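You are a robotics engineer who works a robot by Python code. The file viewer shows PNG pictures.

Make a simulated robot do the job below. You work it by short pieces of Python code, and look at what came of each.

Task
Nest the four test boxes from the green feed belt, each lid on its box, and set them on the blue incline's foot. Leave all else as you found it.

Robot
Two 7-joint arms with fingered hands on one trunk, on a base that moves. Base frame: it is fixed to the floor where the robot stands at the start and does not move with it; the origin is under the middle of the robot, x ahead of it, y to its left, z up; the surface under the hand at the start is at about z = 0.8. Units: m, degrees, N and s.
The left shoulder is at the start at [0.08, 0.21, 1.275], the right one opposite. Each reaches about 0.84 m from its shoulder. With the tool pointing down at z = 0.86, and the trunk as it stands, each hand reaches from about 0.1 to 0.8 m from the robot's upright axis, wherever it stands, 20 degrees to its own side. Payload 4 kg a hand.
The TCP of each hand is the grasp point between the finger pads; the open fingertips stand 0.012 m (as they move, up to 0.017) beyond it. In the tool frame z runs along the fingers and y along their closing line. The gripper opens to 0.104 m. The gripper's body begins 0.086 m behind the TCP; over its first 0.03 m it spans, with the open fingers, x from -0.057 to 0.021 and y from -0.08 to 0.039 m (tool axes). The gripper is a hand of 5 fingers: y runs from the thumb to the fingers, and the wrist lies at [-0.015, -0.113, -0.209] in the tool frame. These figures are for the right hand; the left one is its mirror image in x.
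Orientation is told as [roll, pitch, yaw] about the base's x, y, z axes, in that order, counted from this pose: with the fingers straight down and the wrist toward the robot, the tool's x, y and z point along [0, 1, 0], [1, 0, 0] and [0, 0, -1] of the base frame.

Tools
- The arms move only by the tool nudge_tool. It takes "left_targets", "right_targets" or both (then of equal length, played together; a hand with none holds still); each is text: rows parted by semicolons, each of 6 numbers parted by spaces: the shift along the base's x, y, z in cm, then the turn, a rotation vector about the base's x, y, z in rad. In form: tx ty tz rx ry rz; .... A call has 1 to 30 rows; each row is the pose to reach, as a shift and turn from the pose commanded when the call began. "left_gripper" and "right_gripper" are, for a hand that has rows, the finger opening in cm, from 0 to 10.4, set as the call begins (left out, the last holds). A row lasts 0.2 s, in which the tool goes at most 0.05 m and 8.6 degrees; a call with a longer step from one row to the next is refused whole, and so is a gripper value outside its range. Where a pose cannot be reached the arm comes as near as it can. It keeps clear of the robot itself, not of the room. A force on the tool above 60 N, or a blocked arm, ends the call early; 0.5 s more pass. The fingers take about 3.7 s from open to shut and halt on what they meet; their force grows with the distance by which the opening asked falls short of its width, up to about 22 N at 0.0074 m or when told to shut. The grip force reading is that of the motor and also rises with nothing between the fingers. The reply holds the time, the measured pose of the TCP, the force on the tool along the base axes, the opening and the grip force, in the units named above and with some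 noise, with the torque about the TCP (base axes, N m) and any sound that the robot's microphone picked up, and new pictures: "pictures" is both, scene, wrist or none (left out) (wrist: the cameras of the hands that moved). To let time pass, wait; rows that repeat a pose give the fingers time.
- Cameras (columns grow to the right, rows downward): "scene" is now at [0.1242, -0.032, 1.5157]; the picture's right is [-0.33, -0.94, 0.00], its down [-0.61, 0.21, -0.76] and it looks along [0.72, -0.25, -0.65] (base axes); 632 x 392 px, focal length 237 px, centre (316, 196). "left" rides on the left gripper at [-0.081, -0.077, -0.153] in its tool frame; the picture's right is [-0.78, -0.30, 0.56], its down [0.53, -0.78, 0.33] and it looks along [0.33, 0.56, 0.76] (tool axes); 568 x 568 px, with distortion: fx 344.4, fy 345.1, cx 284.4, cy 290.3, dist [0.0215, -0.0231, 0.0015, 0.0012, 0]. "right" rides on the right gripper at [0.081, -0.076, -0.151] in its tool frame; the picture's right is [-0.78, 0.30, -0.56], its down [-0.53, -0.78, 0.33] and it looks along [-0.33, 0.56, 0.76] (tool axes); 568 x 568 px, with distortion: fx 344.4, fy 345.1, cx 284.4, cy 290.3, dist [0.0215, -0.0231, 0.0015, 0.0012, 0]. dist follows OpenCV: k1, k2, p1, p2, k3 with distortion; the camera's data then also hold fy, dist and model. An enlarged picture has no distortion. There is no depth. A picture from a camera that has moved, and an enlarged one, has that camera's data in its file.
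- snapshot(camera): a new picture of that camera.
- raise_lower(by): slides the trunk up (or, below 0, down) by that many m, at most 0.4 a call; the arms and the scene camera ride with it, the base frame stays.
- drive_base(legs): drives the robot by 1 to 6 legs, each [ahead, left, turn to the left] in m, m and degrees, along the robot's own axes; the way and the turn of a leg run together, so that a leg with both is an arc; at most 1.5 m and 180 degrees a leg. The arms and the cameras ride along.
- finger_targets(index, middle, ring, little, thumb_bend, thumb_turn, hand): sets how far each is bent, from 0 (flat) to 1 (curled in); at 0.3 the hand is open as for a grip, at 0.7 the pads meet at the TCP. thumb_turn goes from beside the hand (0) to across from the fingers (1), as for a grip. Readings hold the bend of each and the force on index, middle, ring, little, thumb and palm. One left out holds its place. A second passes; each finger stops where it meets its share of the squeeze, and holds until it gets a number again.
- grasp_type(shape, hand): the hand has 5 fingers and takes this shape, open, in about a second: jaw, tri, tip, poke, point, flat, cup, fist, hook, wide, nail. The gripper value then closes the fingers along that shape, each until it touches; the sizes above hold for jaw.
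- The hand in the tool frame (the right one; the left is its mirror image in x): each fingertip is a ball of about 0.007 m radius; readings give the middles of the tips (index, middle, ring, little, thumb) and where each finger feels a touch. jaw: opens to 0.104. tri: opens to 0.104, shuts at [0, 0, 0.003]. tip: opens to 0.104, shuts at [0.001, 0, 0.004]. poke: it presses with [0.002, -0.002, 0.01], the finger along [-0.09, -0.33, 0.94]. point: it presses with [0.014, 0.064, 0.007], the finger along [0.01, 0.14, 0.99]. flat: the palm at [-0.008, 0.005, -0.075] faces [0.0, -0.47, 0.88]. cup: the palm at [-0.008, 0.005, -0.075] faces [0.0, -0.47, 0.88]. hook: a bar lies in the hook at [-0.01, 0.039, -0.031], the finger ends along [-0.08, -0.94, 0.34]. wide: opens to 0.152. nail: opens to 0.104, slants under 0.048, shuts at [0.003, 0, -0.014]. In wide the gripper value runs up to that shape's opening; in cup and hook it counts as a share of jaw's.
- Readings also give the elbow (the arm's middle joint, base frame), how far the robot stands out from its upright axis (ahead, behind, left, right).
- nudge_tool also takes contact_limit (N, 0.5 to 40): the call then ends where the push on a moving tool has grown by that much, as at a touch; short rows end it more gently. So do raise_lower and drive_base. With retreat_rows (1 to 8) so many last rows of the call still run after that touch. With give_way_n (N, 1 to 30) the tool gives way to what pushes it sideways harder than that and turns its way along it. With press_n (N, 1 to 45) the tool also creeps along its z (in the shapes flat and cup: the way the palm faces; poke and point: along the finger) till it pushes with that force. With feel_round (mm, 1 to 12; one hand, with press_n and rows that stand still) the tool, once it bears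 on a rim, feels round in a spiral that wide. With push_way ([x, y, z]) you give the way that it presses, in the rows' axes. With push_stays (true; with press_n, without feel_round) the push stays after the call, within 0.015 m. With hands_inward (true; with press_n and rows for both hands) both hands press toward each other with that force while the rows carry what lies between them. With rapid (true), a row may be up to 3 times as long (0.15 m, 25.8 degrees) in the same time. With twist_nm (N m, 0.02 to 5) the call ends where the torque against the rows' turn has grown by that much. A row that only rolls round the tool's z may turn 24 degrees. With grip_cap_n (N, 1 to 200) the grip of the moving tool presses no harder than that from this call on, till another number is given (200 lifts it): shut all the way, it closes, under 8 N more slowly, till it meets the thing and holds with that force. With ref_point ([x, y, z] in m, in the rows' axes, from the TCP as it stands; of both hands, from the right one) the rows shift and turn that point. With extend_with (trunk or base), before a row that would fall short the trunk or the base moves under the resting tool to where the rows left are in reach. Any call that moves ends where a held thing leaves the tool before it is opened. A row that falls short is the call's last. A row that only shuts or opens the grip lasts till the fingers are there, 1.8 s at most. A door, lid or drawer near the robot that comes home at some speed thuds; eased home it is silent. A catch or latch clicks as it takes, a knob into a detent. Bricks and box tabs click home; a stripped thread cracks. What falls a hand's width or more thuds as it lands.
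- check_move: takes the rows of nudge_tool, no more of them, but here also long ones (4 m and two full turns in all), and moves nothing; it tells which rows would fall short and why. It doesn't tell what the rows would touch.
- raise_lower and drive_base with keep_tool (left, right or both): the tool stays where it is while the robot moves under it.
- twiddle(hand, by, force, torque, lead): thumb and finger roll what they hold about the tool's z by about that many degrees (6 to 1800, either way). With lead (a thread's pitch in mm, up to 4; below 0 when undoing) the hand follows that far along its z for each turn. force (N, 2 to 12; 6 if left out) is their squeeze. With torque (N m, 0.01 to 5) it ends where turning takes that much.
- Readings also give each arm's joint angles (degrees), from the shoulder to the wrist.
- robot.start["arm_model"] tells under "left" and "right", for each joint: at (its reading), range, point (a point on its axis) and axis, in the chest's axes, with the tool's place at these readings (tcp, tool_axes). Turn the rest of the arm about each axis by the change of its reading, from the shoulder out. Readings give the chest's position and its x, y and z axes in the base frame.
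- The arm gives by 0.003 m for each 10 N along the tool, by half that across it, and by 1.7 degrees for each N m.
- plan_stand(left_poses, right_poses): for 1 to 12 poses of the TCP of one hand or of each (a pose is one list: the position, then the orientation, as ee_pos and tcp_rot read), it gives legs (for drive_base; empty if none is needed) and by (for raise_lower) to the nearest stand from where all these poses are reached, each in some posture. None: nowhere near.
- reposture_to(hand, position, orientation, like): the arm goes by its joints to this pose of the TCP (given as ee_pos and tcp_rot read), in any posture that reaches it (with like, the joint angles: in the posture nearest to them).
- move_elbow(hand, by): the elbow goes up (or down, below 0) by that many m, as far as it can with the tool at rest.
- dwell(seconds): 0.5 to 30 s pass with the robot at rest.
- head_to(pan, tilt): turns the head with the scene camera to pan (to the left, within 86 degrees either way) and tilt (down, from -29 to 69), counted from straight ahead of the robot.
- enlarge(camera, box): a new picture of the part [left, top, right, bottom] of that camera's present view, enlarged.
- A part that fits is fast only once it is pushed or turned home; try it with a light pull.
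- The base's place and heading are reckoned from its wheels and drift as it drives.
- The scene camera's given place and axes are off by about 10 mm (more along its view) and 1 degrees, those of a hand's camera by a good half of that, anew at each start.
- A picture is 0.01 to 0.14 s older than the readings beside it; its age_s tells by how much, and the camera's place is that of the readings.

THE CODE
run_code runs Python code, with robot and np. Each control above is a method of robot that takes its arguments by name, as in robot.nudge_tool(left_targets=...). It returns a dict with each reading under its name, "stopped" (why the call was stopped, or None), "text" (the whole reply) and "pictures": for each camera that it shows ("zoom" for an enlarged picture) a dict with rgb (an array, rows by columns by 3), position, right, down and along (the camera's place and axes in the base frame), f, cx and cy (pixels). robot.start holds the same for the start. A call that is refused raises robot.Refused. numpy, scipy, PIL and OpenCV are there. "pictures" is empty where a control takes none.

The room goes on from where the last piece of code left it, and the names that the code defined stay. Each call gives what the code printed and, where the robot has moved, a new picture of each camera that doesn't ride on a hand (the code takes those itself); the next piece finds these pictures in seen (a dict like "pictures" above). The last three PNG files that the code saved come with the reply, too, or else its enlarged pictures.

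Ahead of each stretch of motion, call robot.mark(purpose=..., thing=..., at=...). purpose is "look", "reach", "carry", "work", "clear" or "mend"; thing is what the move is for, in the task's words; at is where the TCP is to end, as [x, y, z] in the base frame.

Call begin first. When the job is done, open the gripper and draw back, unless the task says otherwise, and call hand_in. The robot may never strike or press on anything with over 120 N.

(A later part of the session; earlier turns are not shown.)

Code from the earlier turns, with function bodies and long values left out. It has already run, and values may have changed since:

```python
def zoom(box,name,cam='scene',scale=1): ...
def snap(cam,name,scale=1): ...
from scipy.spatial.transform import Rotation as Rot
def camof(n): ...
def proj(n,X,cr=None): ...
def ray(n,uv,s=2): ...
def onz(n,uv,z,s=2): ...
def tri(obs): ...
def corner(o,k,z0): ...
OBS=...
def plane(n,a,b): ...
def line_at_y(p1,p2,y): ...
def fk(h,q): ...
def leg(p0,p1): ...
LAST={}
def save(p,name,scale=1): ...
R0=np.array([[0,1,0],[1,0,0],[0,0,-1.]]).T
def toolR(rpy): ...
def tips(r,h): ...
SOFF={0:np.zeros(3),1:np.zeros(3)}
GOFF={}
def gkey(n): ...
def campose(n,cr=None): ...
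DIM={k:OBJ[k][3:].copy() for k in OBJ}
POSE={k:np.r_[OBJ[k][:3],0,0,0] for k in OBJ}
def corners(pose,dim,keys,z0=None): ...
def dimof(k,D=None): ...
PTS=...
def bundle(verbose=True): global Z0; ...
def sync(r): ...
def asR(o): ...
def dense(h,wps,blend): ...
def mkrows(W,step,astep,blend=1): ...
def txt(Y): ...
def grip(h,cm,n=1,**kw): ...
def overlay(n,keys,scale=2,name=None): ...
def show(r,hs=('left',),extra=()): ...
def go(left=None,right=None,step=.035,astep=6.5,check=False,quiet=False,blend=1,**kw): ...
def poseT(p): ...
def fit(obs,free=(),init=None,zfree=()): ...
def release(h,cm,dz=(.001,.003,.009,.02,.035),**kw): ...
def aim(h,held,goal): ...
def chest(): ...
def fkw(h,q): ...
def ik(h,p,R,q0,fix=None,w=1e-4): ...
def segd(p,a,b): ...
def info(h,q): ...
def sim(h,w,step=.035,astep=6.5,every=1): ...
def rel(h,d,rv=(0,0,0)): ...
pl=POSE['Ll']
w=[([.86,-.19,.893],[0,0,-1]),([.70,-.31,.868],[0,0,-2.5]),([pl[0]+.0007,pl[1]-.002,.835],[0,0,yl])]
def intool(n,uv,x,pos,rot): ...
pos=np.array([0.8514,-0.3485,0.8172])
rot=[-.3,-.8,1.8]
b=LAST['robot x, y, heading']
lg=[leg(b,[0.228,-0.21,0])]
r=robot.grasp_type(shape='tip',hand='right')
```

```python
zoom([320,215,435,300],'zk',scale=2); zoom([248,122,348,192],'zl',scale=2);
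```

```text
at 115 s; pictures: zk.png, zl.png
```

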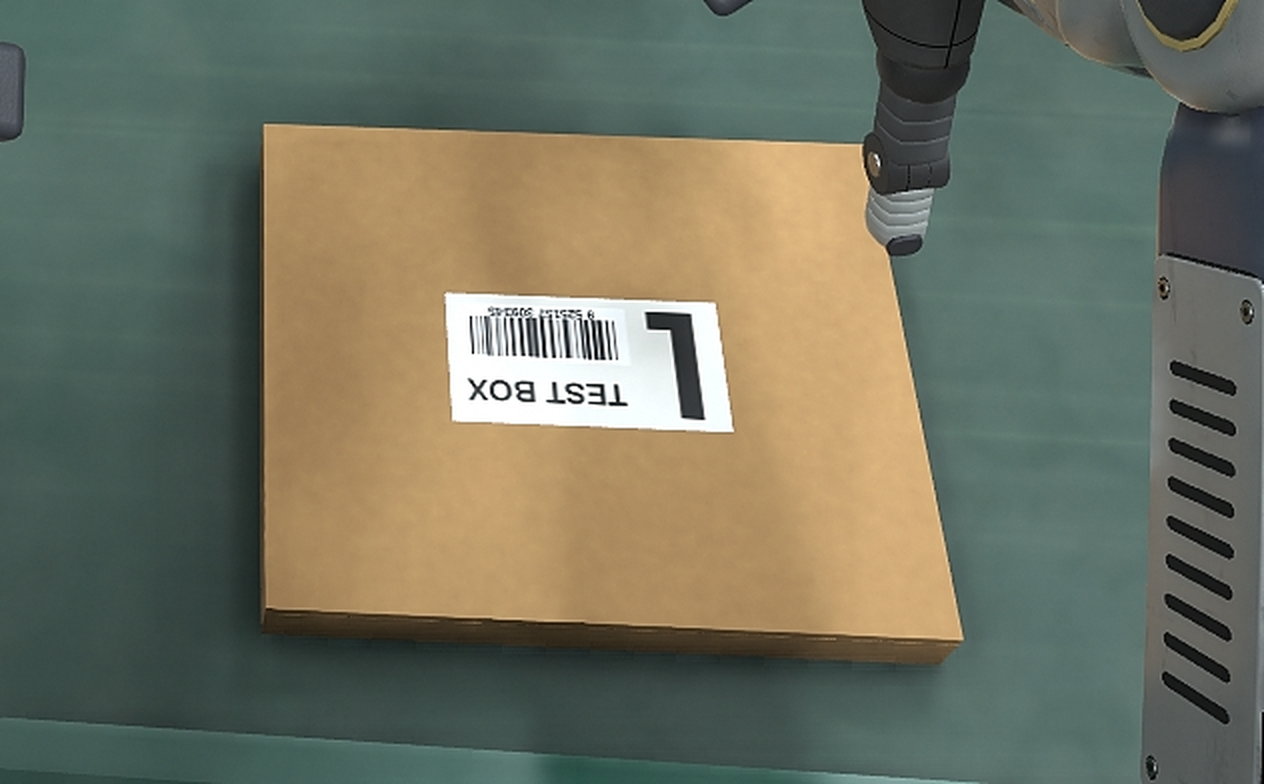

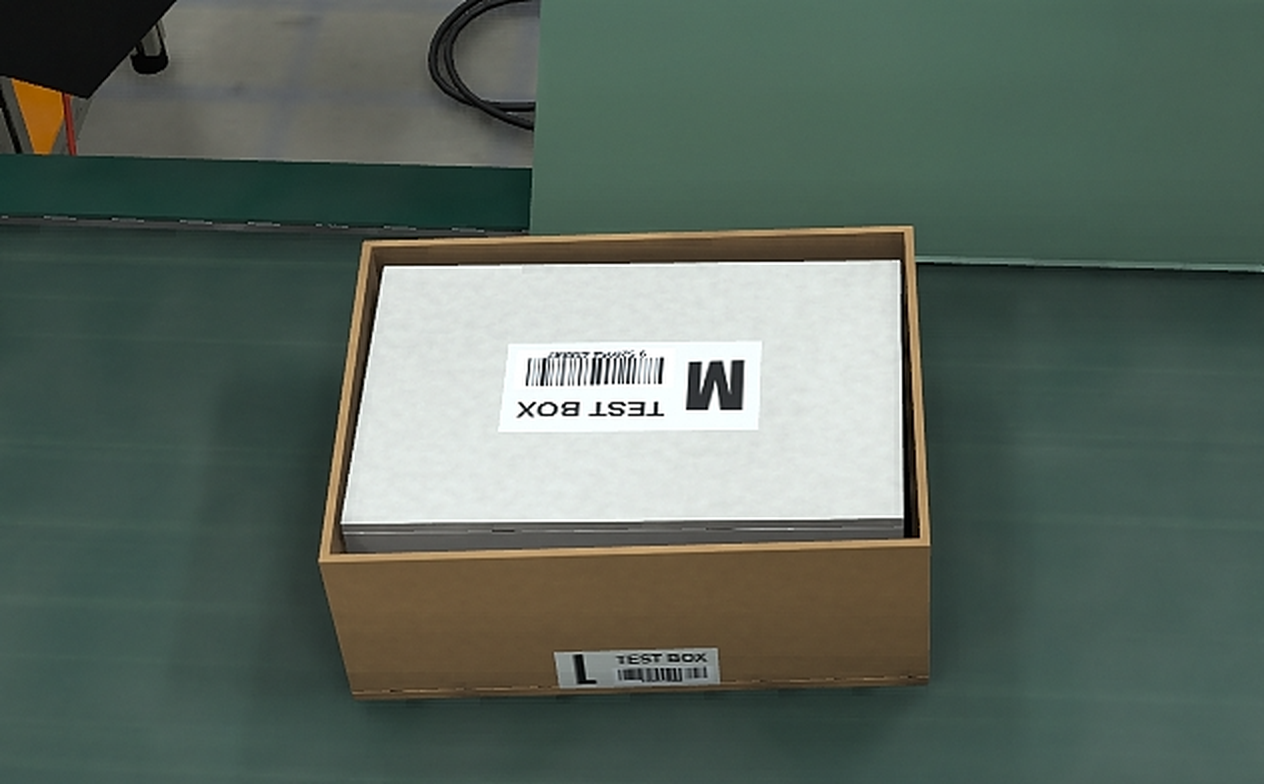

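```python
OBS['Ll']['l32']=dict(tFR=(729,353),tNR=(1096,854)); OBS['Ll']['zj']=dict(tFL=(325,208),tFR=(784,240),tNR=(834,622),bNR=(821,642))
OBS['Ll']['zk']=dict(tFL=(264,124),tNL=(266,608),tNR=(963,640),bNL=(263,633),bNR=(941,665))
OBS['Ll']['r1']=dict(tFL=(5,437),tFR=(516,764))
OBS['L_2']={'l32':dict(tFR=(154,250),tNR=(161,377),bNR=(264,433)),'zi':dict(tFL=(406,292),tFR=(931,293),tNR=(922,595),tNL=(335,591),bNL=(369,729),bNR=(925,731)),
 'l31':dict(tFR=(741,413),tNR=(1058,843),tNL=(434,1119)),
 'zl':dict(tFL=(363,241),tFR=(913,226),tNR=(930,544),tNL=(318,561),bNL=(353,699),bNR=(928,685)),'r1':dict(bNR=(253,125),bFR=(393,13)),'l33':dict(bNL=(672,117))}
POSE['L_2'][3:]=0; POSE['Ll'][3:]=0; POSE['Sl'][3:]=0; POSE['Ml'][3:]=0
PTS['pin1'][0].append(('r1',(963,83))); PTS['pin2'][0].append(('r1',(1003,224)))
bundle()
ROLL=38
def two(c,yaw,half,pitch=0,roll=ROLL):
    Rb=Rot.from_euler('yz',[pitch,yaw],degrees=True).as_matrix(); out={}
    for h,s in(('left',1),('right',-1)):
        R=Rb@Rot.from_euler('x',-s*roll,degrees=True).as_matrix()@R0
        out[h]=(np.array(c)+Rb@[0,s*half,0]-R@[0,0,.002],R)
    return out
def W2(*ps): return {h:[p[h] for p in ps] for h in('left','right')}
pl=POSE['Ll']; yl=np.degrees(pl[2]); pL=POSE['L_2']; yL=np.degrees(pL[2])
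pre=two([pl[0],pl[1],.832],yl,.118)
path=W2(pre,two([pl[0],pl[1],.812],yl,.102),two([pl[0]+.02,pl[1],.85],yl,.102),two([.8,-.24,.89],yL,.102),two([pL[0],pL[1],.885],yL,.102),two([pL[0],pL[1],.822],yL,.11))
go(**path,check=True,step=.05,astep=8.5)
for h in path: sim(h,path[h],every=3)
```

```text
[('L', 'l4', [[0.5, -0.8], [-0.2, -2.5], [0.1, 1.6]]), ('Ml', 'zA', [[-0.1, 0.3], [-0.0, -0.2], [-0.3, 0.3], [-0.7, 1.2], [-3.0, -0.6], [0.4, -0.7]]), ('M', 'rA', [[-1.1, 0.3], [0.1, -0.0], [0.5, -0.6], [-0.0, 0.3], [-0.7, 2.4], [-1.7, -0.4]]), ('L_1', 'zN', [[1.6, -1.4], [-0.7, -0.5], [-3.7, 0.8], [1.1, 0.4], [-0.5, 0.7], [-0.3, 0.0]]), ('L_2', 'r1', [[0.3, -0.6], [-2.4, 1.9]]), ('tip', 'lA', [-0.8, 7.4]), ('tip', 'lA', [-1.9, 5.8]), ('tip', 'lA', [-4.0, 3.7]), ('tip', 'rC', [0.6, -2.8]), ('tip', 'rC', [-1.9, -1.5]), ('tip', 'rC', [3.3, 6.5])]
L [ 0.9607 -0.1301  0.    ] [0.   0.   2.01] [0.1437 0.1793 0.0619] sd [0.0009 0.0008 0.0022] [0.0003 0.0002 0.0002]
Sl [ 1.0093 -0.3418  0.    ] [  0.     0.   -11.78] [0.0798 0.1478 0.0213] sd [0.001  0.0009 0.0025] [0.0004 0.0003 0.0003]
Ml [ 0.852  -0.3402  0.    ] [0.   0.   2.52] [0.1164 0.1679 0.0208] sd [0.0008 0.0007 0.0024] [0.0004 0.0004 0.0003]
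M [ 0.6262 -0.1402  0.    ] [0.   0.   3.35] [0.1593 0.1076 0.0506] sd [0.0007 0.0007 0.002 ] [0.0003 0.0002 0.0002]
Ll [ 0.6178 -0.3504  0.    ] [ 0.    0.   -2.65] [0.1516 0.1875 0.0212] sd [0.0007 0.0007 0.0019] [0.0003 0.0003 0.0002]
XS [0.6177 0.0238 0.    ] [  0.    0.  -24.5] [0.0412 0.1251 0.0314] sd [0.0008 0.0007 0.0022] [0.0002 0.0002 0.0002]
S [0.7096 0.1962 0.    ] [ 0.    0.   -3.65] [0.139  0.0718 0.0399] sd [0.001  0.0008 0.0025] [0.0004 0.0003 0.0003]
L_1 [ 0.9577 -0.1304  0.    ] [0.   0.   1.75] [0.1437 0.1793 0.0619] sd [0.0009 0.0008 0.0028] [0.0003 0.0002 0.0002]
L_2 [ 0.9616 -0.1342  0.    ] [0.   0.   1.28] [0.1437 0.1793 0.0619] sd [0.0009 0.0008 0.0021] [0.0003 0.0002 0.0002]
scene [0.001  0.004  0.0111] [-0.2528 -1.0518  0.5839] [0.001 0.001 0.001]
left [ 0.0035 -0.0005 -0.003 ] [0.0642 0.7571 0.346 ] [0.0005 0.0005 0.0007]
right [-0.0027  0.0003 -0.0135] [-0.2556  0.5083 -0.5861] [0.0005 0.0005 0.0009]
z0 0.7992330097946722 [0.0007] {0: array([ 0.    , -0.0011, -0.0037]), 1: array([-0.0019, -0.0022,  0.0095]), 2: array([0., 0., 0.])}
19 ['every row is in reach']
0 [-69.  -3.  41. 113. -28. -90.  55.] 0.0 {'elbow': array([0.285, 0.023, 0.915]), 'tcp': array([ 0.63 , -0.064,  0.833]), 'cam_fore': np.float64(0.117), 'tilt': np.float64(1.2)}
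3 [-69.  -9.  39. 116. -13. -78.  56.] 0.0 {'elbow': array([0.275, 0.052, 0.92 ]), 'tcp': array([ 0.627, -0.123,  0.833]), 'cam_fore': np.float64(0.117), 'tilt': np.float64(14.4)}
6 [-69. -13.  39. 114.   4. -60.  50.] 0.0 {'elbow': array([0.268, 0.072, 0.925]), 'tcp': array([ 0.625, -0.188,  0.833]), 'cam_fore': np.float64(0.117), 'tilt': np.float64(28.6)}
9 [-72. -10.  41. 107.  17. -49.  39.] 0.0 {'elbow': array([0.275, 0.059, 0.922]), 'tcp': array([ 0.63 , -0.243,  0.832]), 'cam_fore': np.float64(0.117), 'tilt': np.float64(38.0)}
12 [-60.   7.  51. 102.  22. -64.  17.] 0.0 {'elbow': array([ 0.308, -0.031,  0.915]), 'tcp': array([ 0.698, -0.208,  0.866]), 'cam_fore': np.float64(0.117), 'tilt': np.float64(38.0)}
15 [-39.  27.  51.  90.  19. -75.  -1.] 0.0 {'elbow': array([ 0.395, -0.09 ,  0.94 ]), 'tcp': array([ 0.781, -0.149,  0.886]), 'cam_fore': np.float64(0.117), 'tilt': np.float64(38.0)}
18 [-20.  43.  48.  68.  15. -74. -13.] 0.0 {'elbow': array([ 0.485, -0.081,  0.984]), 'tcp': array([ 0.867, -0.091,  0.889]), 'cam_fore': np.float64(0.117), 'tilt': np.float64(38.0)}
21 [ -1.  59.  45.  34.  12. -63. -22.] 0.0 {'elbow': array([ 0.557, -0.021,  1.046]), 'tcp': array([ 0.948, -0.037,  0.88 ]), 'cam_fore': np.float64(0.117), 'tilt': np.float64(38.0)}
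24 [  9.  63.  45.   9.  13. -50. -31.] 0.0 {'elbow': array([0.57 , 0.024, 1.067]), 'tcp': array([ 0.959, -0.023,  0.824]), 'cam_fore': np.float64(0.117), 'tilt': np.float64(38.0)}
0 [  3.   9.   3. 114.   5. -86.  -4.] 0.0 {'elbow': array([ 0.335, -0.421,  0.915]), 'tcp': array([ 0.688, -0.426,  0.885]), 'cam_fore': np.float64(0.117), 'tilt': np.float64(1.7)}
3 [ 12.   1.  13. 113.  28. -84. -13.] 0.0 {'elbow': array([ 0.295, -0.414,  0.914]), 'tcp': array([ 0.652, -0.447,  0.861]), 'cam_fore': np.float64(0.116), 'tilt': np.float64(18.8)}
6 [ 20.  -3.  21. 104.  49. -87. -23.] 0.0 {'elbow': array([ 0.279, -0.402,  0.916]), 'tcp': array([ 0.617, -0.463,  0.832]), 'cam_fore': np.float64(0.111), 'tilt': np.float64(36.0)}
9 [ 17.   2.  17. 103.  47. -86. -14.] 0.0 {'elbow': array([ 0.304, -0.413,  0.914]), 'tcp': array([ 0.657, -0.438,  0.856]), 'cam_fore': np.float64(0.115), 'tilt': np.float64(38.0)}
12 [  9.  14.  11.  94.  40. -80.  -4.] 0.0 {'elbow': array([ 0.364, -0.426,  0.919]), 'tcp': array([ 0.739, -0.385,  0.877]), 'cam_fore': np.float64(0.117), 'tilt': np.float64(38.0)}
15 [  3.  28.   7.  79.  35. -73.   2.] 0.0 {'elbow': array([ 0.434, -0.424,  0.941]), 'tcp': array([ 0.821, -0.331,  0.89 ]), 'cam_fore': np.float64(0.117), 'tilt': np.float64(38.0)}
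18 [ -3.  43.   5.  55.  33. -61.   3.] 0.0 {'elbow': array([ 0.501, -0.41 ,  0.983]), 'tcp': array([ 0.905, -0.276,  0.888]), 'cam_fore': np.float64(0.117), 'tilt': np.float64(38.0)}
21 [ -5.  59.   7.  22.  37. -45.  -7.] 0.0 {'elbow': array([ 0.554, -0.397,  1.042]), 'tcp': array([ 0.963, -0.242,  0.856]), 'cam_fore': np.float64(0.117), 'tilt': np.float64(38.0)}
23 [ -4.  62.   9.  10.  41. -39. -16.] 0.0 {'elbow': array([ 0.563, -0.399,  1.055]), 'tcp': array([ 0.964, -0.245,  0.824]), 'cam_fore': np.float64(0.117), 'tilt': np.float64(38.0)}
at 117 s; pictures: scene
```

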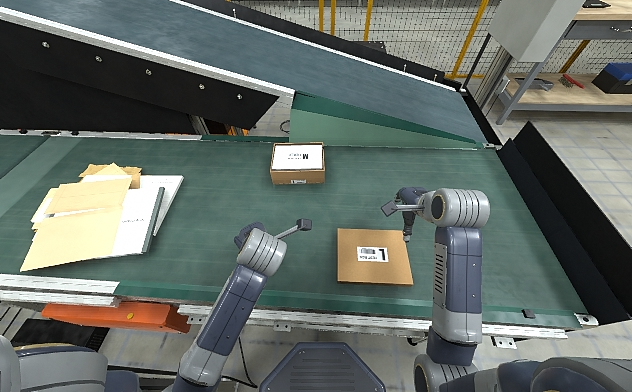

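```python
pre=two([pl[0],pl[1],.822],yl,.114)
r=go(**W2(pre),left_gripper=9.4,right_gripper=9.4)
print(tips(r,'left')[[0,4]],tips(r,'right')[[0,4]])
snap('left','l34',2); snap('right','r2',2); zoom([305,205,455,300],'zm',scale=2); overlay('l34',['Ll']); overlay('r2',['Ll'])
```

```text
t 121.8 stopped None base [0.2291, -0.2091, -0.1] chest [0.2311, -0.2118, 1.2135]
left {'ee_pos': [0.6234, -0.2351, 0.8243], 'tcp_rot': [-38.1, -0.2, -2.5], 'ft_force': [0.3, 0.7, 0.3], 'wrist_torque': [-0.04, 0.0, 0.01], 'finger_gap': 0.0953, 'finger_force': 0.2, 'shape': 'tip', 'bend': [0.33, 0.93, 0.95, 0.96, 0.33, 0.97], 'finger forces': [0.0, 0.0, 0.1, 0.0, 0.0, 0.0], 'fingertips': [[0.0006, 0.0537, 0.0045], [0.0093, -0.0035, -0.0474], [0.0252, -0.0068, -0.0551], [0.0362, -0.0088, -0.0612], [-0.0004, -0.055, 0.0028]], 'joint angles': [-72.7, -13.9, 40.4, 107.2, 17.3, -45.7, 41.7], 'elbow': [0.2714, 0.0777, 0.9263], "joints allow a turn about the tool's z of": [60.0, -220.0]}
right {'ee_pos': [0.6099, -0.4648, 0.8224], 'tcp_rot': [37.8, 0.0, -2.5], 'ft_force': [-0.1, 0.3, -0.5], 'wrist_torque': [-0.04, 0.01, -0.01], 'finger_gap': 0.0926, 'finger_force': 0.0, 'shape': 'tip', 'bend': [0.34, 0.93, 0.95, 0.96, 0.33, 0.98], 'finger forces': [0.0, 0.0, 0.0, 0.1, 0.0, 0.0], 'fingertips': [[0.0003, 0.0538, 0.0038], [-0.0077, -0.0026, -0.0474], [-0.025, -0.0066, -0.0547], [-0.0367, -0.0083, -0.062], [-0.0001, -0.055, 0.003]], 'joint angles': [21.5, -3.9, 22.1, 102.0, 51.5, -87.6, -25.0], 'elbow': [0.277, -0.3993, 0.9122], "joints allow a turn about the tool's z of": [90.0, -60.0]}
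[[ 0.677  -0.2397  0.8206]
 [ 0.5684 -0.2347  0.8222]] [[ 0.6638 -0.4646  0.8196]
 [ 0.555  -0.4606  0.82  ]]
l34 Ll {'tFL': (538, 508), 'tFR': (985, 416), 'tNL': (730, 997), 'bFL': (537, 547), 'bFR': (959, 455), 'bNL': (710, 1007)}
r2 Ll {'tFL': (145, 402), 'tFR': (579, 496), 'tNR': (390, 949), 'bFL': (170, 440), 'bFR': (579, 534), 'bNR': (409, 962)}
at 122 s; pictures: scene, l34.png, r2.png, zm.png
```

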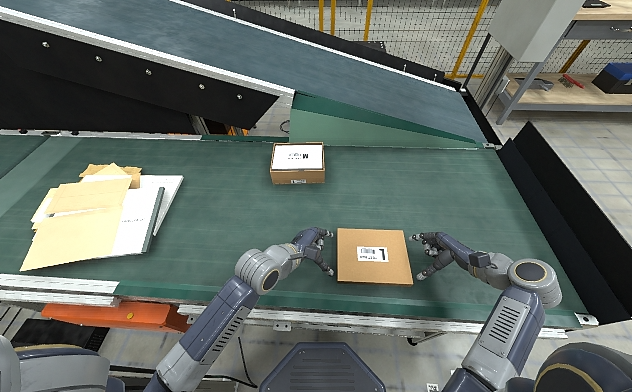

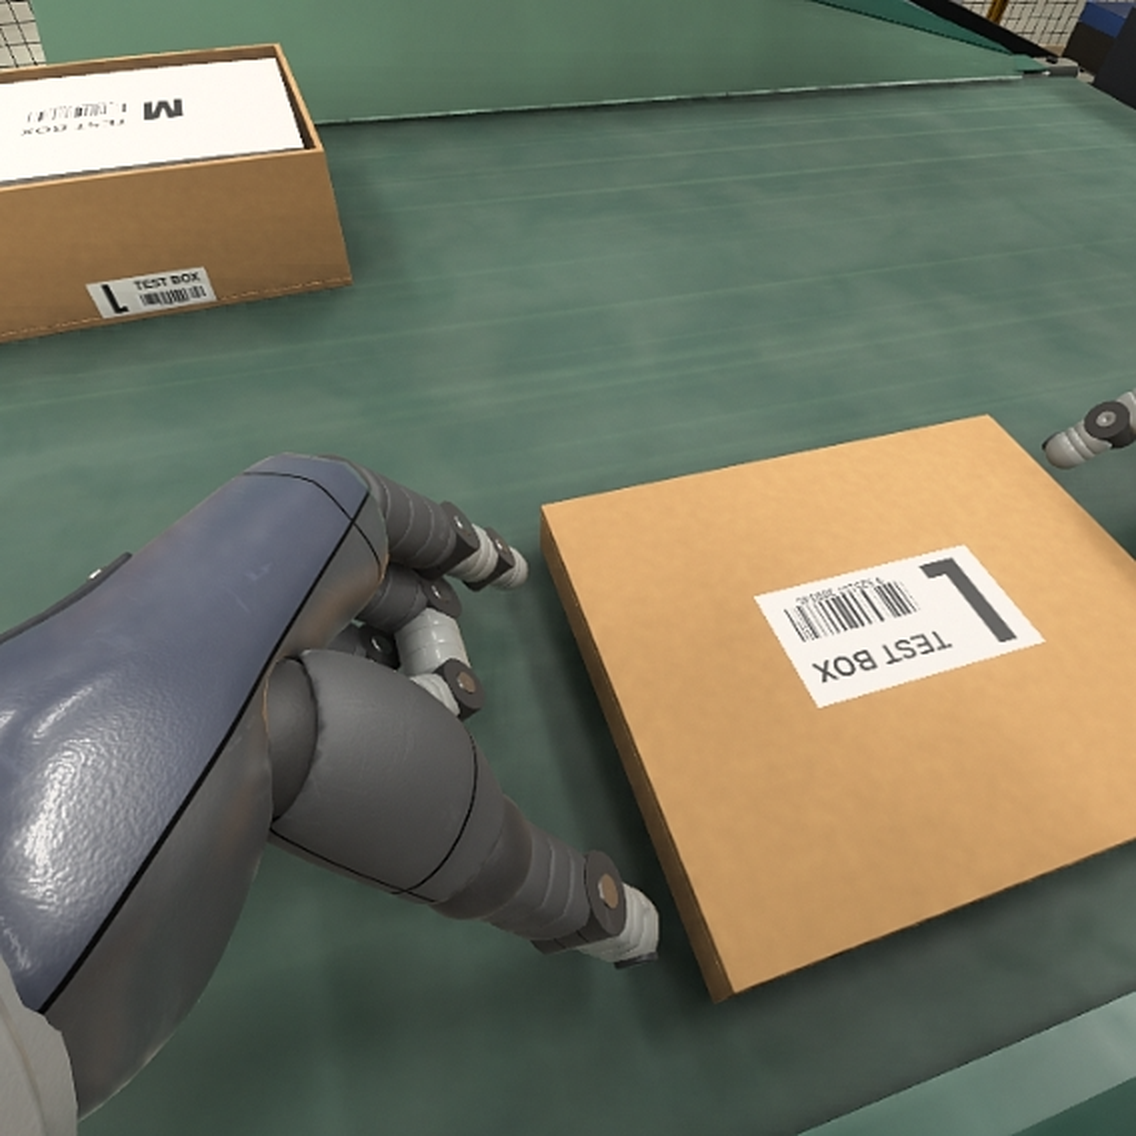

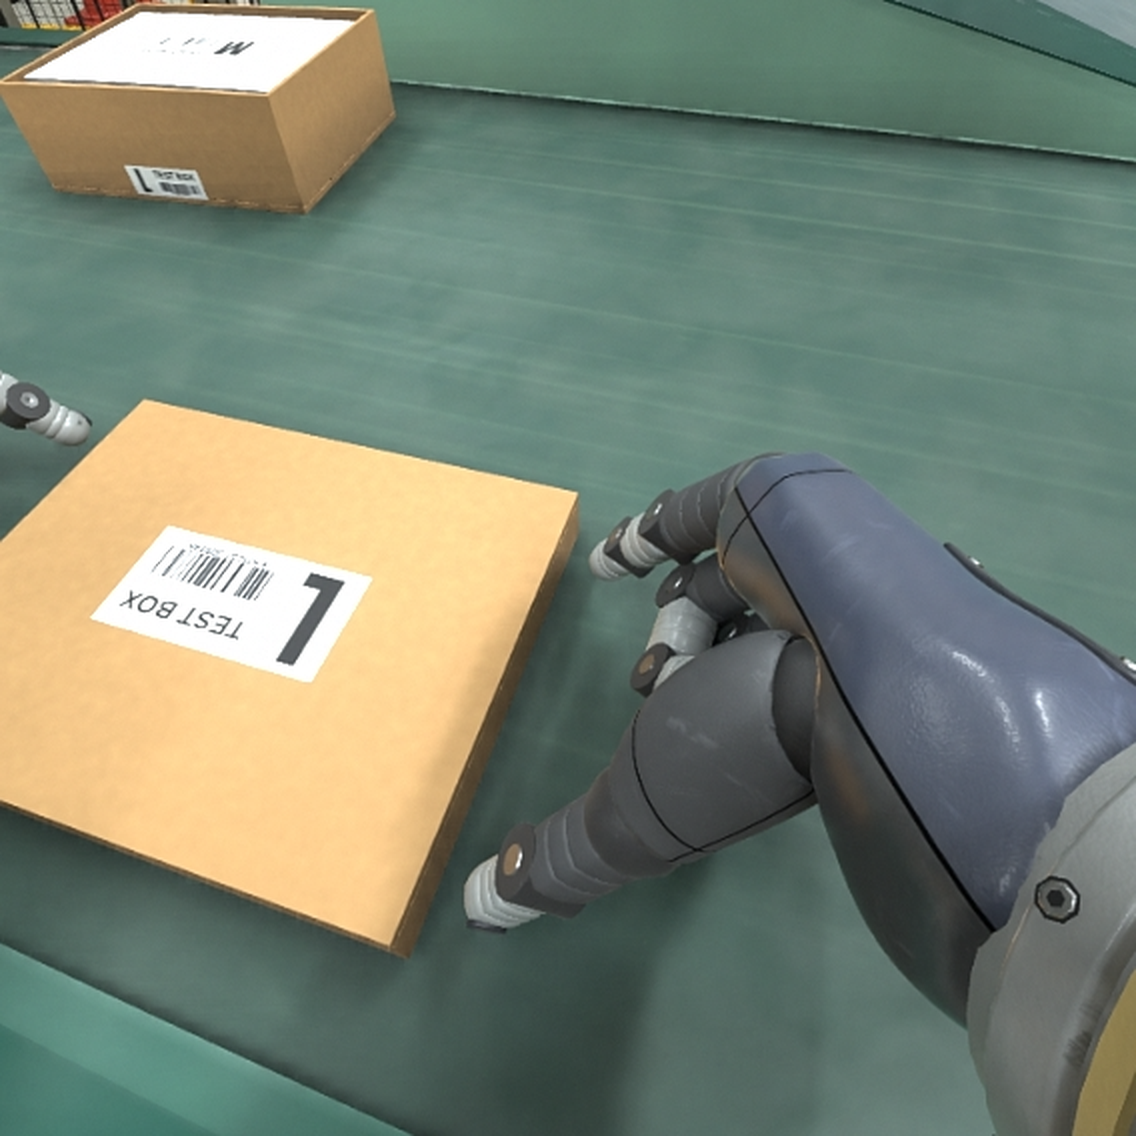

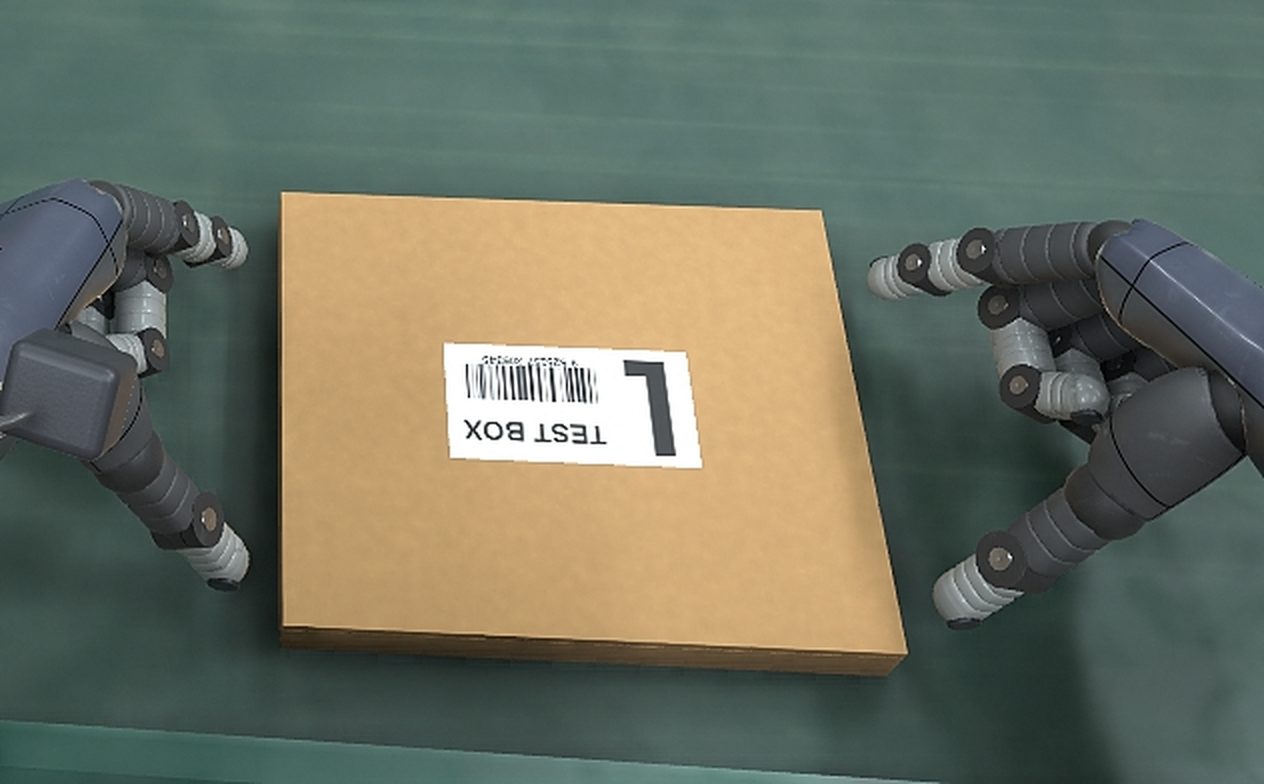

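```python
OBS['Ll']['l34']=dict(tFL=(541,506),tFR=(988,414),tNL=(734,995),bNL=(714,1004))
OBS['Ll']['r2']=dict(tFL=(144,400),tFR=(577,493),tNR=(389,947),bNR=(408,959))
OBS['L_2']['l34']=dict(tFR=(280,43),tNR=(324,153),bNR=(353,284))
OBS['L_2']['r2']=dict(tFR=(374,9),tNR=(273,96),bNR=(306,213),bNL=(53,191),bFR=(396,117))
r=go(**W2(two([pl[0],pl[1],.8135],yl,.108),two([pl[0],pl[1],.8135],yl,.1012)),step=.005,blend=0)
def mid(): return ((np.array(LAST['left_ee_pos'])-LAST['right_ee_pos'])/2).tolist()
def both(Y,n,**kw):
    t=txt(np.atleast_2d(Y))
    r=robot.nudge_tool(left_targets=t,right_targets=t,hands_inward=True,press_n=n,ref_point=mid(),**kw); show(r,('left','right')); sync(r); return r
r=both(np.zeros((5,6)),5)
zoom([305,205,455,300],'zm',scale=2);
```

```text
t 123.1 stopped None base [0.2291, -0.2091, -0.1] chest [0.231, -0.2117, 1.2135]
left {'ee_pos': [0.6217, -0.2479, 0.8158], 'tcp_rot': [-37.9, -0.2, -2.5], 'ft_force': [0.3, 0.9, 0.3], 'wrist_torque': [0.0, 0.03, -0.05], 'finger_gap': 0.0952, 'finger_force': 0.1, 'shape': 'tip', 'bend': [0.33, 0.93, 0.95, 0.96, 0.33, 0.97], 'finger forces': [0.4, 0.0, 0.0, 0.0, 1.0, 0.1], 'fingertips': [[0.0008, 0.0543, 0.0044], [0.0093, -0.0035, -0.0474], [0.0252, -0.0068, -0.0551], [0.0362, -0.0088, -0.0612], [0.0015, -0.0552, 0.0032]], 'touch': [[-0.0054, 0.0535, 0.0078], None, None, None, [-0.0046, -0.0552, 0.0069]], 'joint angles': [-72.7, -12.6, 38.4, 105.0, 14.6, -44.1, 43.6], 'elbow': [0.2717, 0.0751, 0.9241], "joints allow a turn about the tool's z of": [60.0, -220.0]}
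right {'ee_pos': [0.6148, -0.4534, 0.8146], 'tcp_rot': [37.8, 0.0, -2.5], 'ft_force': [-0.2, -1.5, 0.4], 'wrist_torque': [-0.01, 0.04, -0.02], 'finger_gap': 0.0929, 'finger_force': 0.1, 'shape': 'tip', 'bend': [0.34, 0.93, 0.95, 0.96, 0.33, 0.98], 'finger forces': [0.5, 0.0, 0.0, 0.0, 0.8, 0.0], 'fingertips': [[0.0, 0.0543, 0.0044], [-0.0077, -0.0026, -0.0474], [-0.025, -0.0066, -0.0547], [-0.0367, -0.0083, -0.062], [-0.0001, -0.055, 0.003]], 'touch': [[0.0047, 0.0543, 0.0084], None, None, None, [0.0044, -0.0542, 0.0064]], 'joint angles': [20.2, -5.6, 20.4, 101.8, 51.5, -84.1, -24.4], 'elbow': [0.2688, -0.3989, 0.9153], "joints allow a turn about the tool's z of": [90.0, -170.0]}
t 124.6 stopped None base [0.2291, -0.2091, -0.1] chest [0.2312, -0.2106, 1.2139]
left {'ee_pos': [0.6215, -0.2487, 0.8153], 'tcp_rot': [-38.0, -0.1, -2.5], 'ft_force': [0.4, 5.2, 0.8], 'mean force': [0.22, 4.1, 0.2], 'wrist_torque': [0.01, 0.04, -0.01], 'finger_gap': 0.0931, 'finger_force': 0.1, 'shape': 'tip', 'bend': [0.34, 0.93, 0.95, 0.96, 0.32, 0.98], 'finger forces': [2.5, 0.0, 0.1, 0.0, 3.3, 0.1], 'fingertips': [[0.0002, 0.0543, 0.0033], [0.0093, -0.0035, -0.0474], [0.0252, -0.0068, -0.0551], [0.0362, -0.0088, -0.0612], [0.0015, -0.0552, 0.0032]], 'touch': [[-0.0034, 0.0566, 0.0081], None, None, None, [-0.004, -0.0562, 0.0072]], 'joint angles': [-72.7, -12.3, 38.3, 104.9, 14.1, -44.3, 43.8], 'elbow': [0.2735, 0.0739, 0.9271], "joints allow a turn about the tool's z of": [60.0, -220.0]}
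right {'ee_pos': [0.6138, -0.4524, 0.8152], 'tcp_rot': [37.8, -0.1, -2.7], 'ft_force': [-0.2, -4.0, 0.0], 'mean force': [-0.17, -3.56, 0.66], 'wrist_torque': [-0.01, 0.04, -0.04], 'finger_gap': 0.0909, 'finger_force': 0.1, 'shape': 'tip', 'bend': [0.34, 0.93, 0.95, 0.96, 0.34, 0.98], 'finger forces': [2.6, 0.1, 0.0, 0.0, 2.3, 0.1], 'fingertips': [[0.0004, 0.0542, 0.0025], [-0.0077, -0.0026, -0.0474], [-0.025, -0.0066, -0.0547], [-0.0367, -0.0083, -0.062], [-0.0015, -0.055, 0.0028]], 'touch': [[0.0024, 0.0579, 0.008], None, None, None, [0.0044, -0.0563, 0.0073]], 'joint angles': [20.1, -5.8, 20.3, 102.1, 51.4, -83.8, -24.1], 'elbow': [0.266, -0.3967, 0.9175], "joints allow a turn about the tool's z of": [90.0, -170.0]}
at 125 s; pictures: scene, zm.png
```

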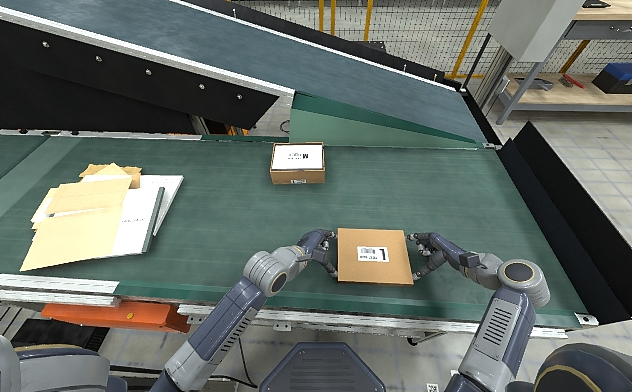

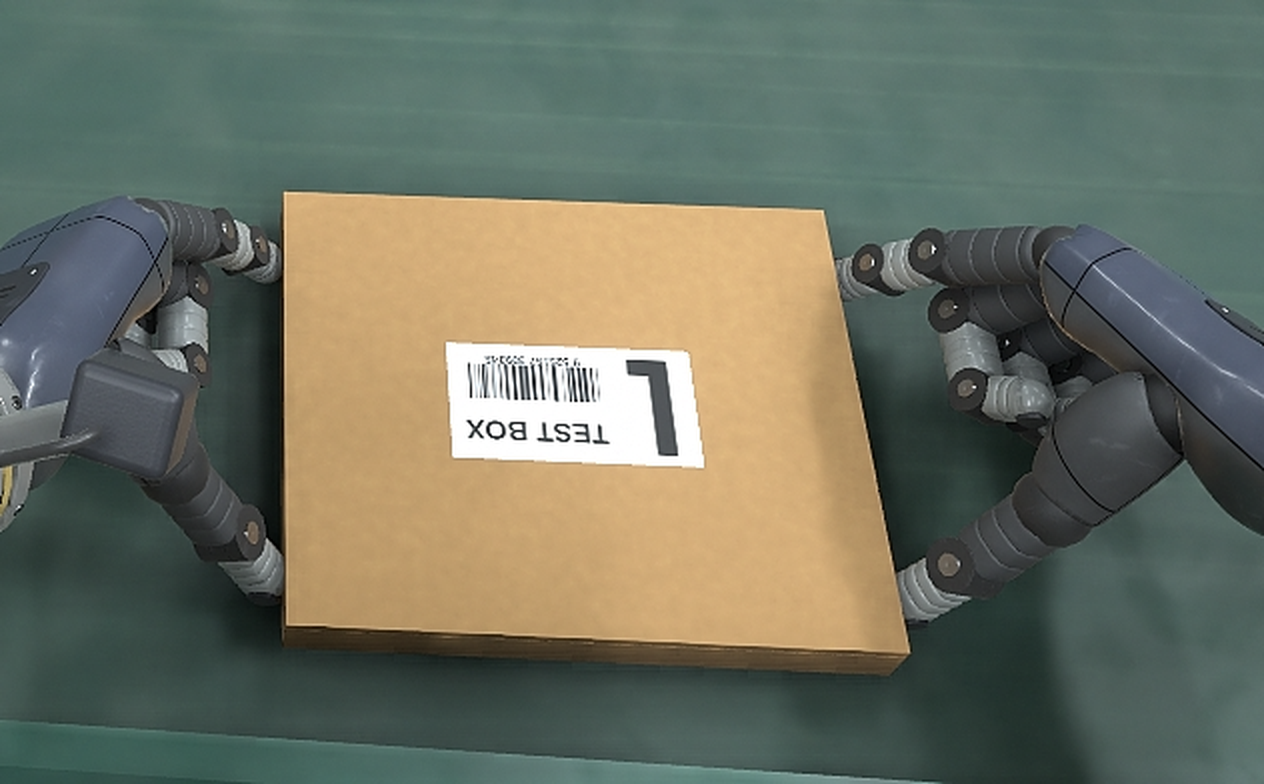

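```python
def prows(wps,step=.02,astep=3,blend=1):
    X=np.vstack([np.zeros(6),np.array(wps,float)])
    d=np.maximum(np.linalg.norm(np.diff(X[:,:3],axis=0),axis=1)/step,np.degrees(np.linalg.norm(np.diff(X[:,3:],axis=0),axis=1))/astep)
    s=np.r_[0,np.cumsum(np.maximum(d,1e-6))]; n=max(1,int(np.ceil(s[-1]-1e-3))); u=np.linspace(0,s[-1],n+1)
    Y=np.array([np.interp(u,s,X[:,j]) for j in range(6)]).T
    for _ in range(blend): Y=np.vstack([Y[:1],Y[:1],Y,Y[-1:],Y[-1:]]); Y=.25*Y[:-2]+.5*Y[1:-1]+.25*Y[2:]
    return Y[1:]
pl=POSE['Ll']; pL=POSE['L_2']; d=pL-pl
robot.mark(purpose='carry',thing='lid of test box L',at=[pL[0],pL[1]-.102,.86])
Y=prows([[.004,.002,.028,0,0,0],[.15,.10,.078,0,0,d[2]*.5],[d[0]-.03,d[1]-.018,.080,0,0,d[2]],[d[0],d[1]+.001,.073,0,0,d[2]]],step=.021,blend=2); print(len(Y))
r=both(Y,8)
snap('left','l35',2); snap('right','r3',2); zoom([248,122,348,192],'zn',scale=2);
```

```text
25
t 130.0 stopped None base [0.2291, -0.2091, -0.1] chest [0.2349, -0.2093, 1.2136]
left {'ee_pos': [0.9605, -0.071, 0.8881], 'tcp_rot': [-38.0, -0.1, 1.4], 'ft_force': [1.0, 0.6, 0.1], 'wrist_torque': [0.02, 0.01, 0.01], 'finger_gap': 0.0958, 'finger_force': 0.1, 'shape': 'tip', 'bend': [0.34, 0.93, 0.95, 0.96, 0.33, 0.98], 'finger forces': [0.0, 0.0, 0.1, 0.0, 0.1, 0.1], 'fingertips': [[-0.0001, 0.0534, 0.0046], [0.0093, -0.0035, -0.0474], [0.0252, -0.0068, -0.0551], [0.0362, -0.0088, -0.0612], [0.0001, -0.0554, 0.0031]], 'joint angles': [-5.6, 59.4, 44.2, 34.9, 10.2, -61.4, -17.9], 'elbow': [0.5583, -0.0375, 1.0509], "joints allow a turn about the tool's z of": [20.0, -60.0]}
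right {'ee_pos': [0.964, -0.1951, 0.8875], 'tcp_rot': [37.9, -0.1, 1.2], 'ft_force': [-0.4, 0.3, 0.5], 'wrist_torque': [0.04, -0.01, -0.02], 'finger_gap': 0.0955, 'finger_force': 0.0, 'shape': 'tip', 'bend': [0.34, 0.93, 0.95, 0.96, 0.33, 0.97], 'finger forces': [0.0, 0.0, 0.0, 0.0, 0.0, 0.0], 'fingertips': [[0.0001, 0.0531, 0.0044], [-0.0077, -0.0026, -0.0474], [-0.025, -0.0066, -0.0547], [-0.0367, -0.0083, -0.062], [0.0015, -0.0552, 0.0034]], 'joint angles': [-9.4, 58.6, 2.6, 28.6, 32.7, -46.4, 4.9], 'elbow': [0.5524, -0.379, 1.0421], "joints allow a turn about the tool's z of": [40.0, -20.0]}
at 130 s; pictures: scene, l35.png, r3.png, zn.png
```

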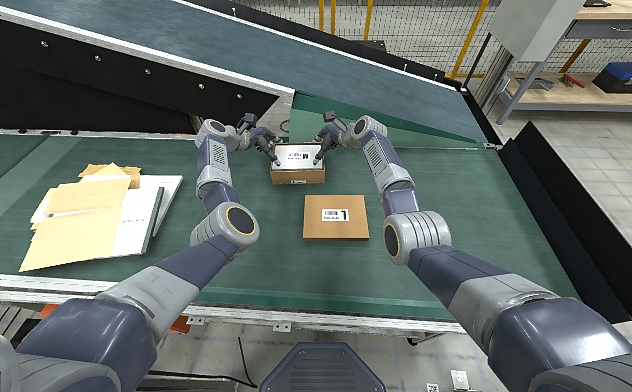

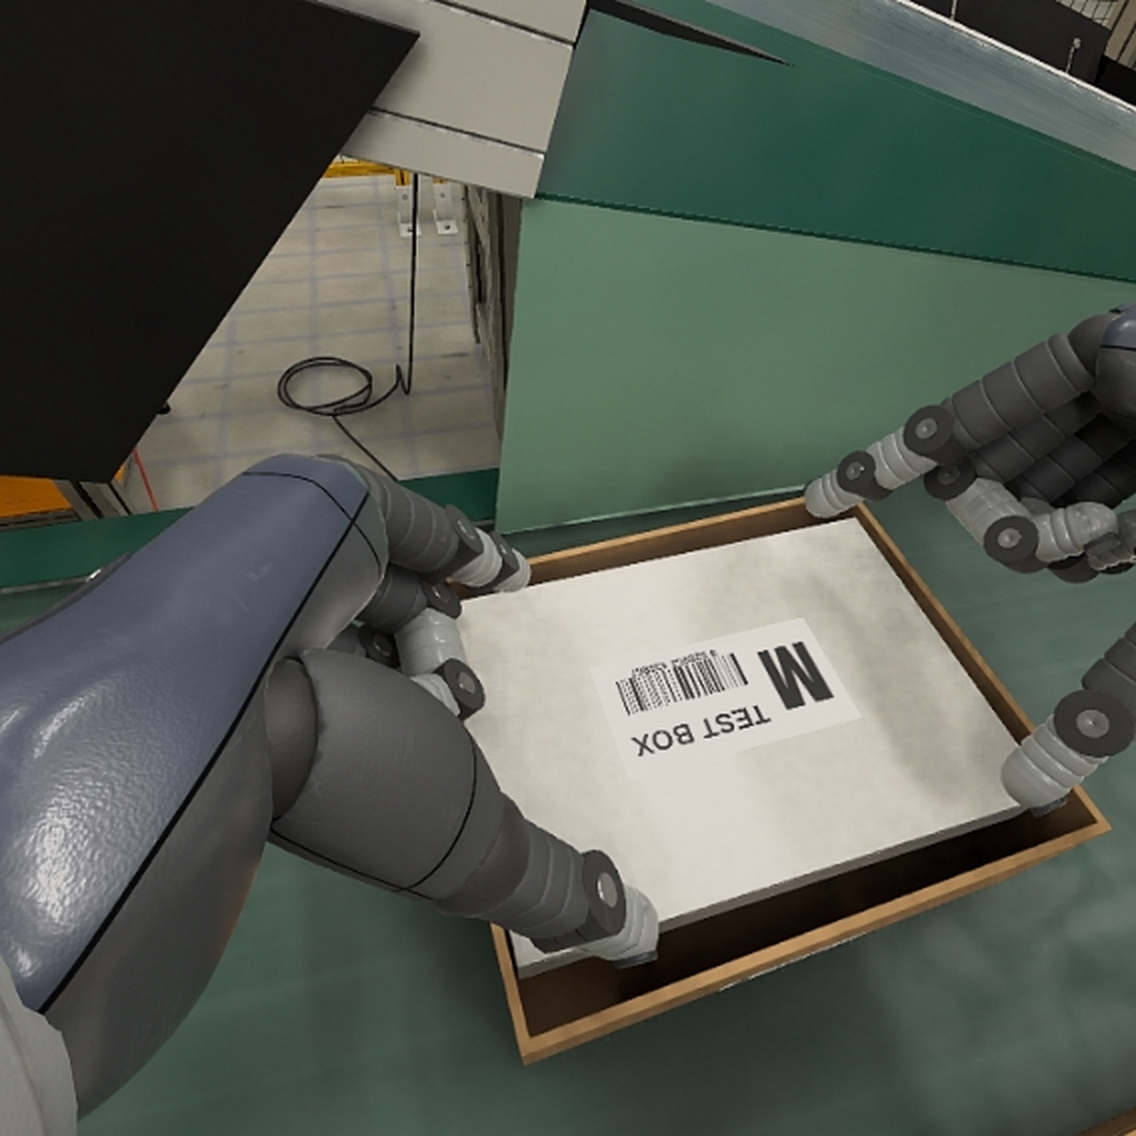

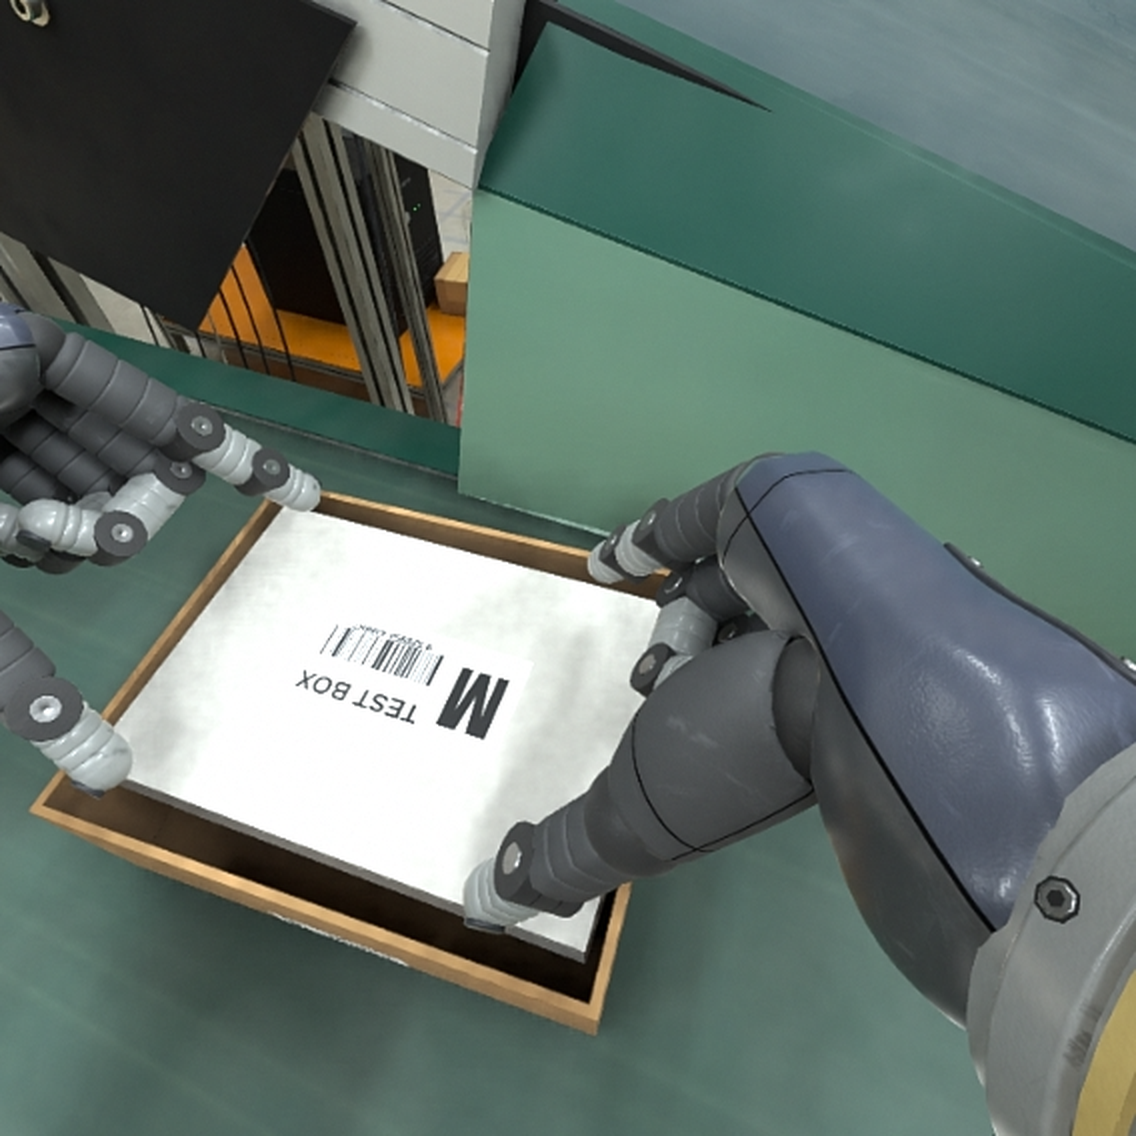

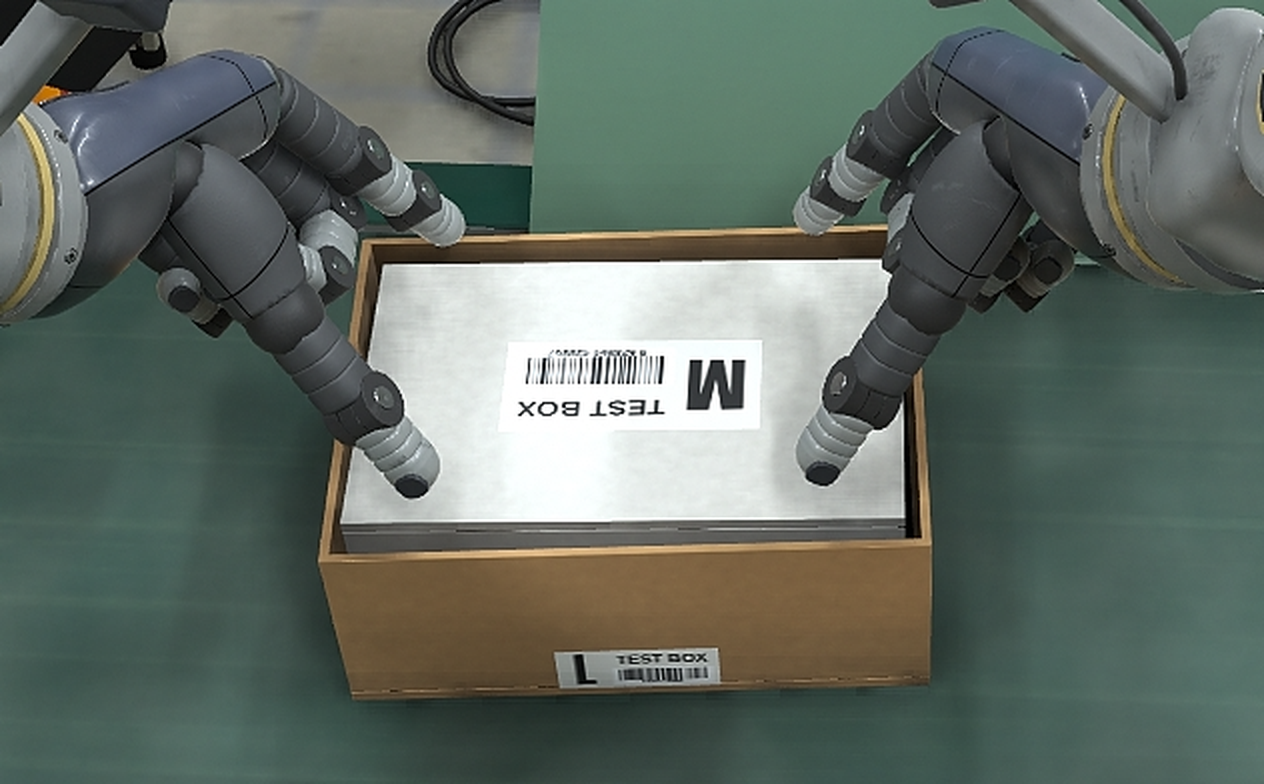

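```python
print(r['text'][-600:])
zoom([280,180,395,255],'zo',scale=2);
```

```text
0.0474], [-0.025, -0.0066, -0.0547], [-0.0367, -0.0083, -0.062], [0.0015, -0.0552, 0.0034]]
right_joint angles: [-9.4, 58.6, 2.6, 28.6, 32.7, -46.4, 4.9]
right_elbow: [0.5524, -0.379, 1.0421]
left joints allow a turn about the tool's z of: [20.0, -60.0]
right joints allow a turn about the tool's z of: [40.0, -20.0]
trunk travel left (down, up): [-0.59, 0.25]
robot x, y, heading: [0.2291, -0.2091, -0.1]
stands out: [0.796, 0.27, 0.336, 0.284]
chest position: [0.2349, -0.2093, 1.2136]
chest axes: [[1.0, 0.0007, -0.0037], [-0.0007, 1.0, -0.0003], [0.0037, 0.0003, 1.0]]
head pan, tilt: [0.0, 51.9]
at 130 s; pictures: zo.png
```

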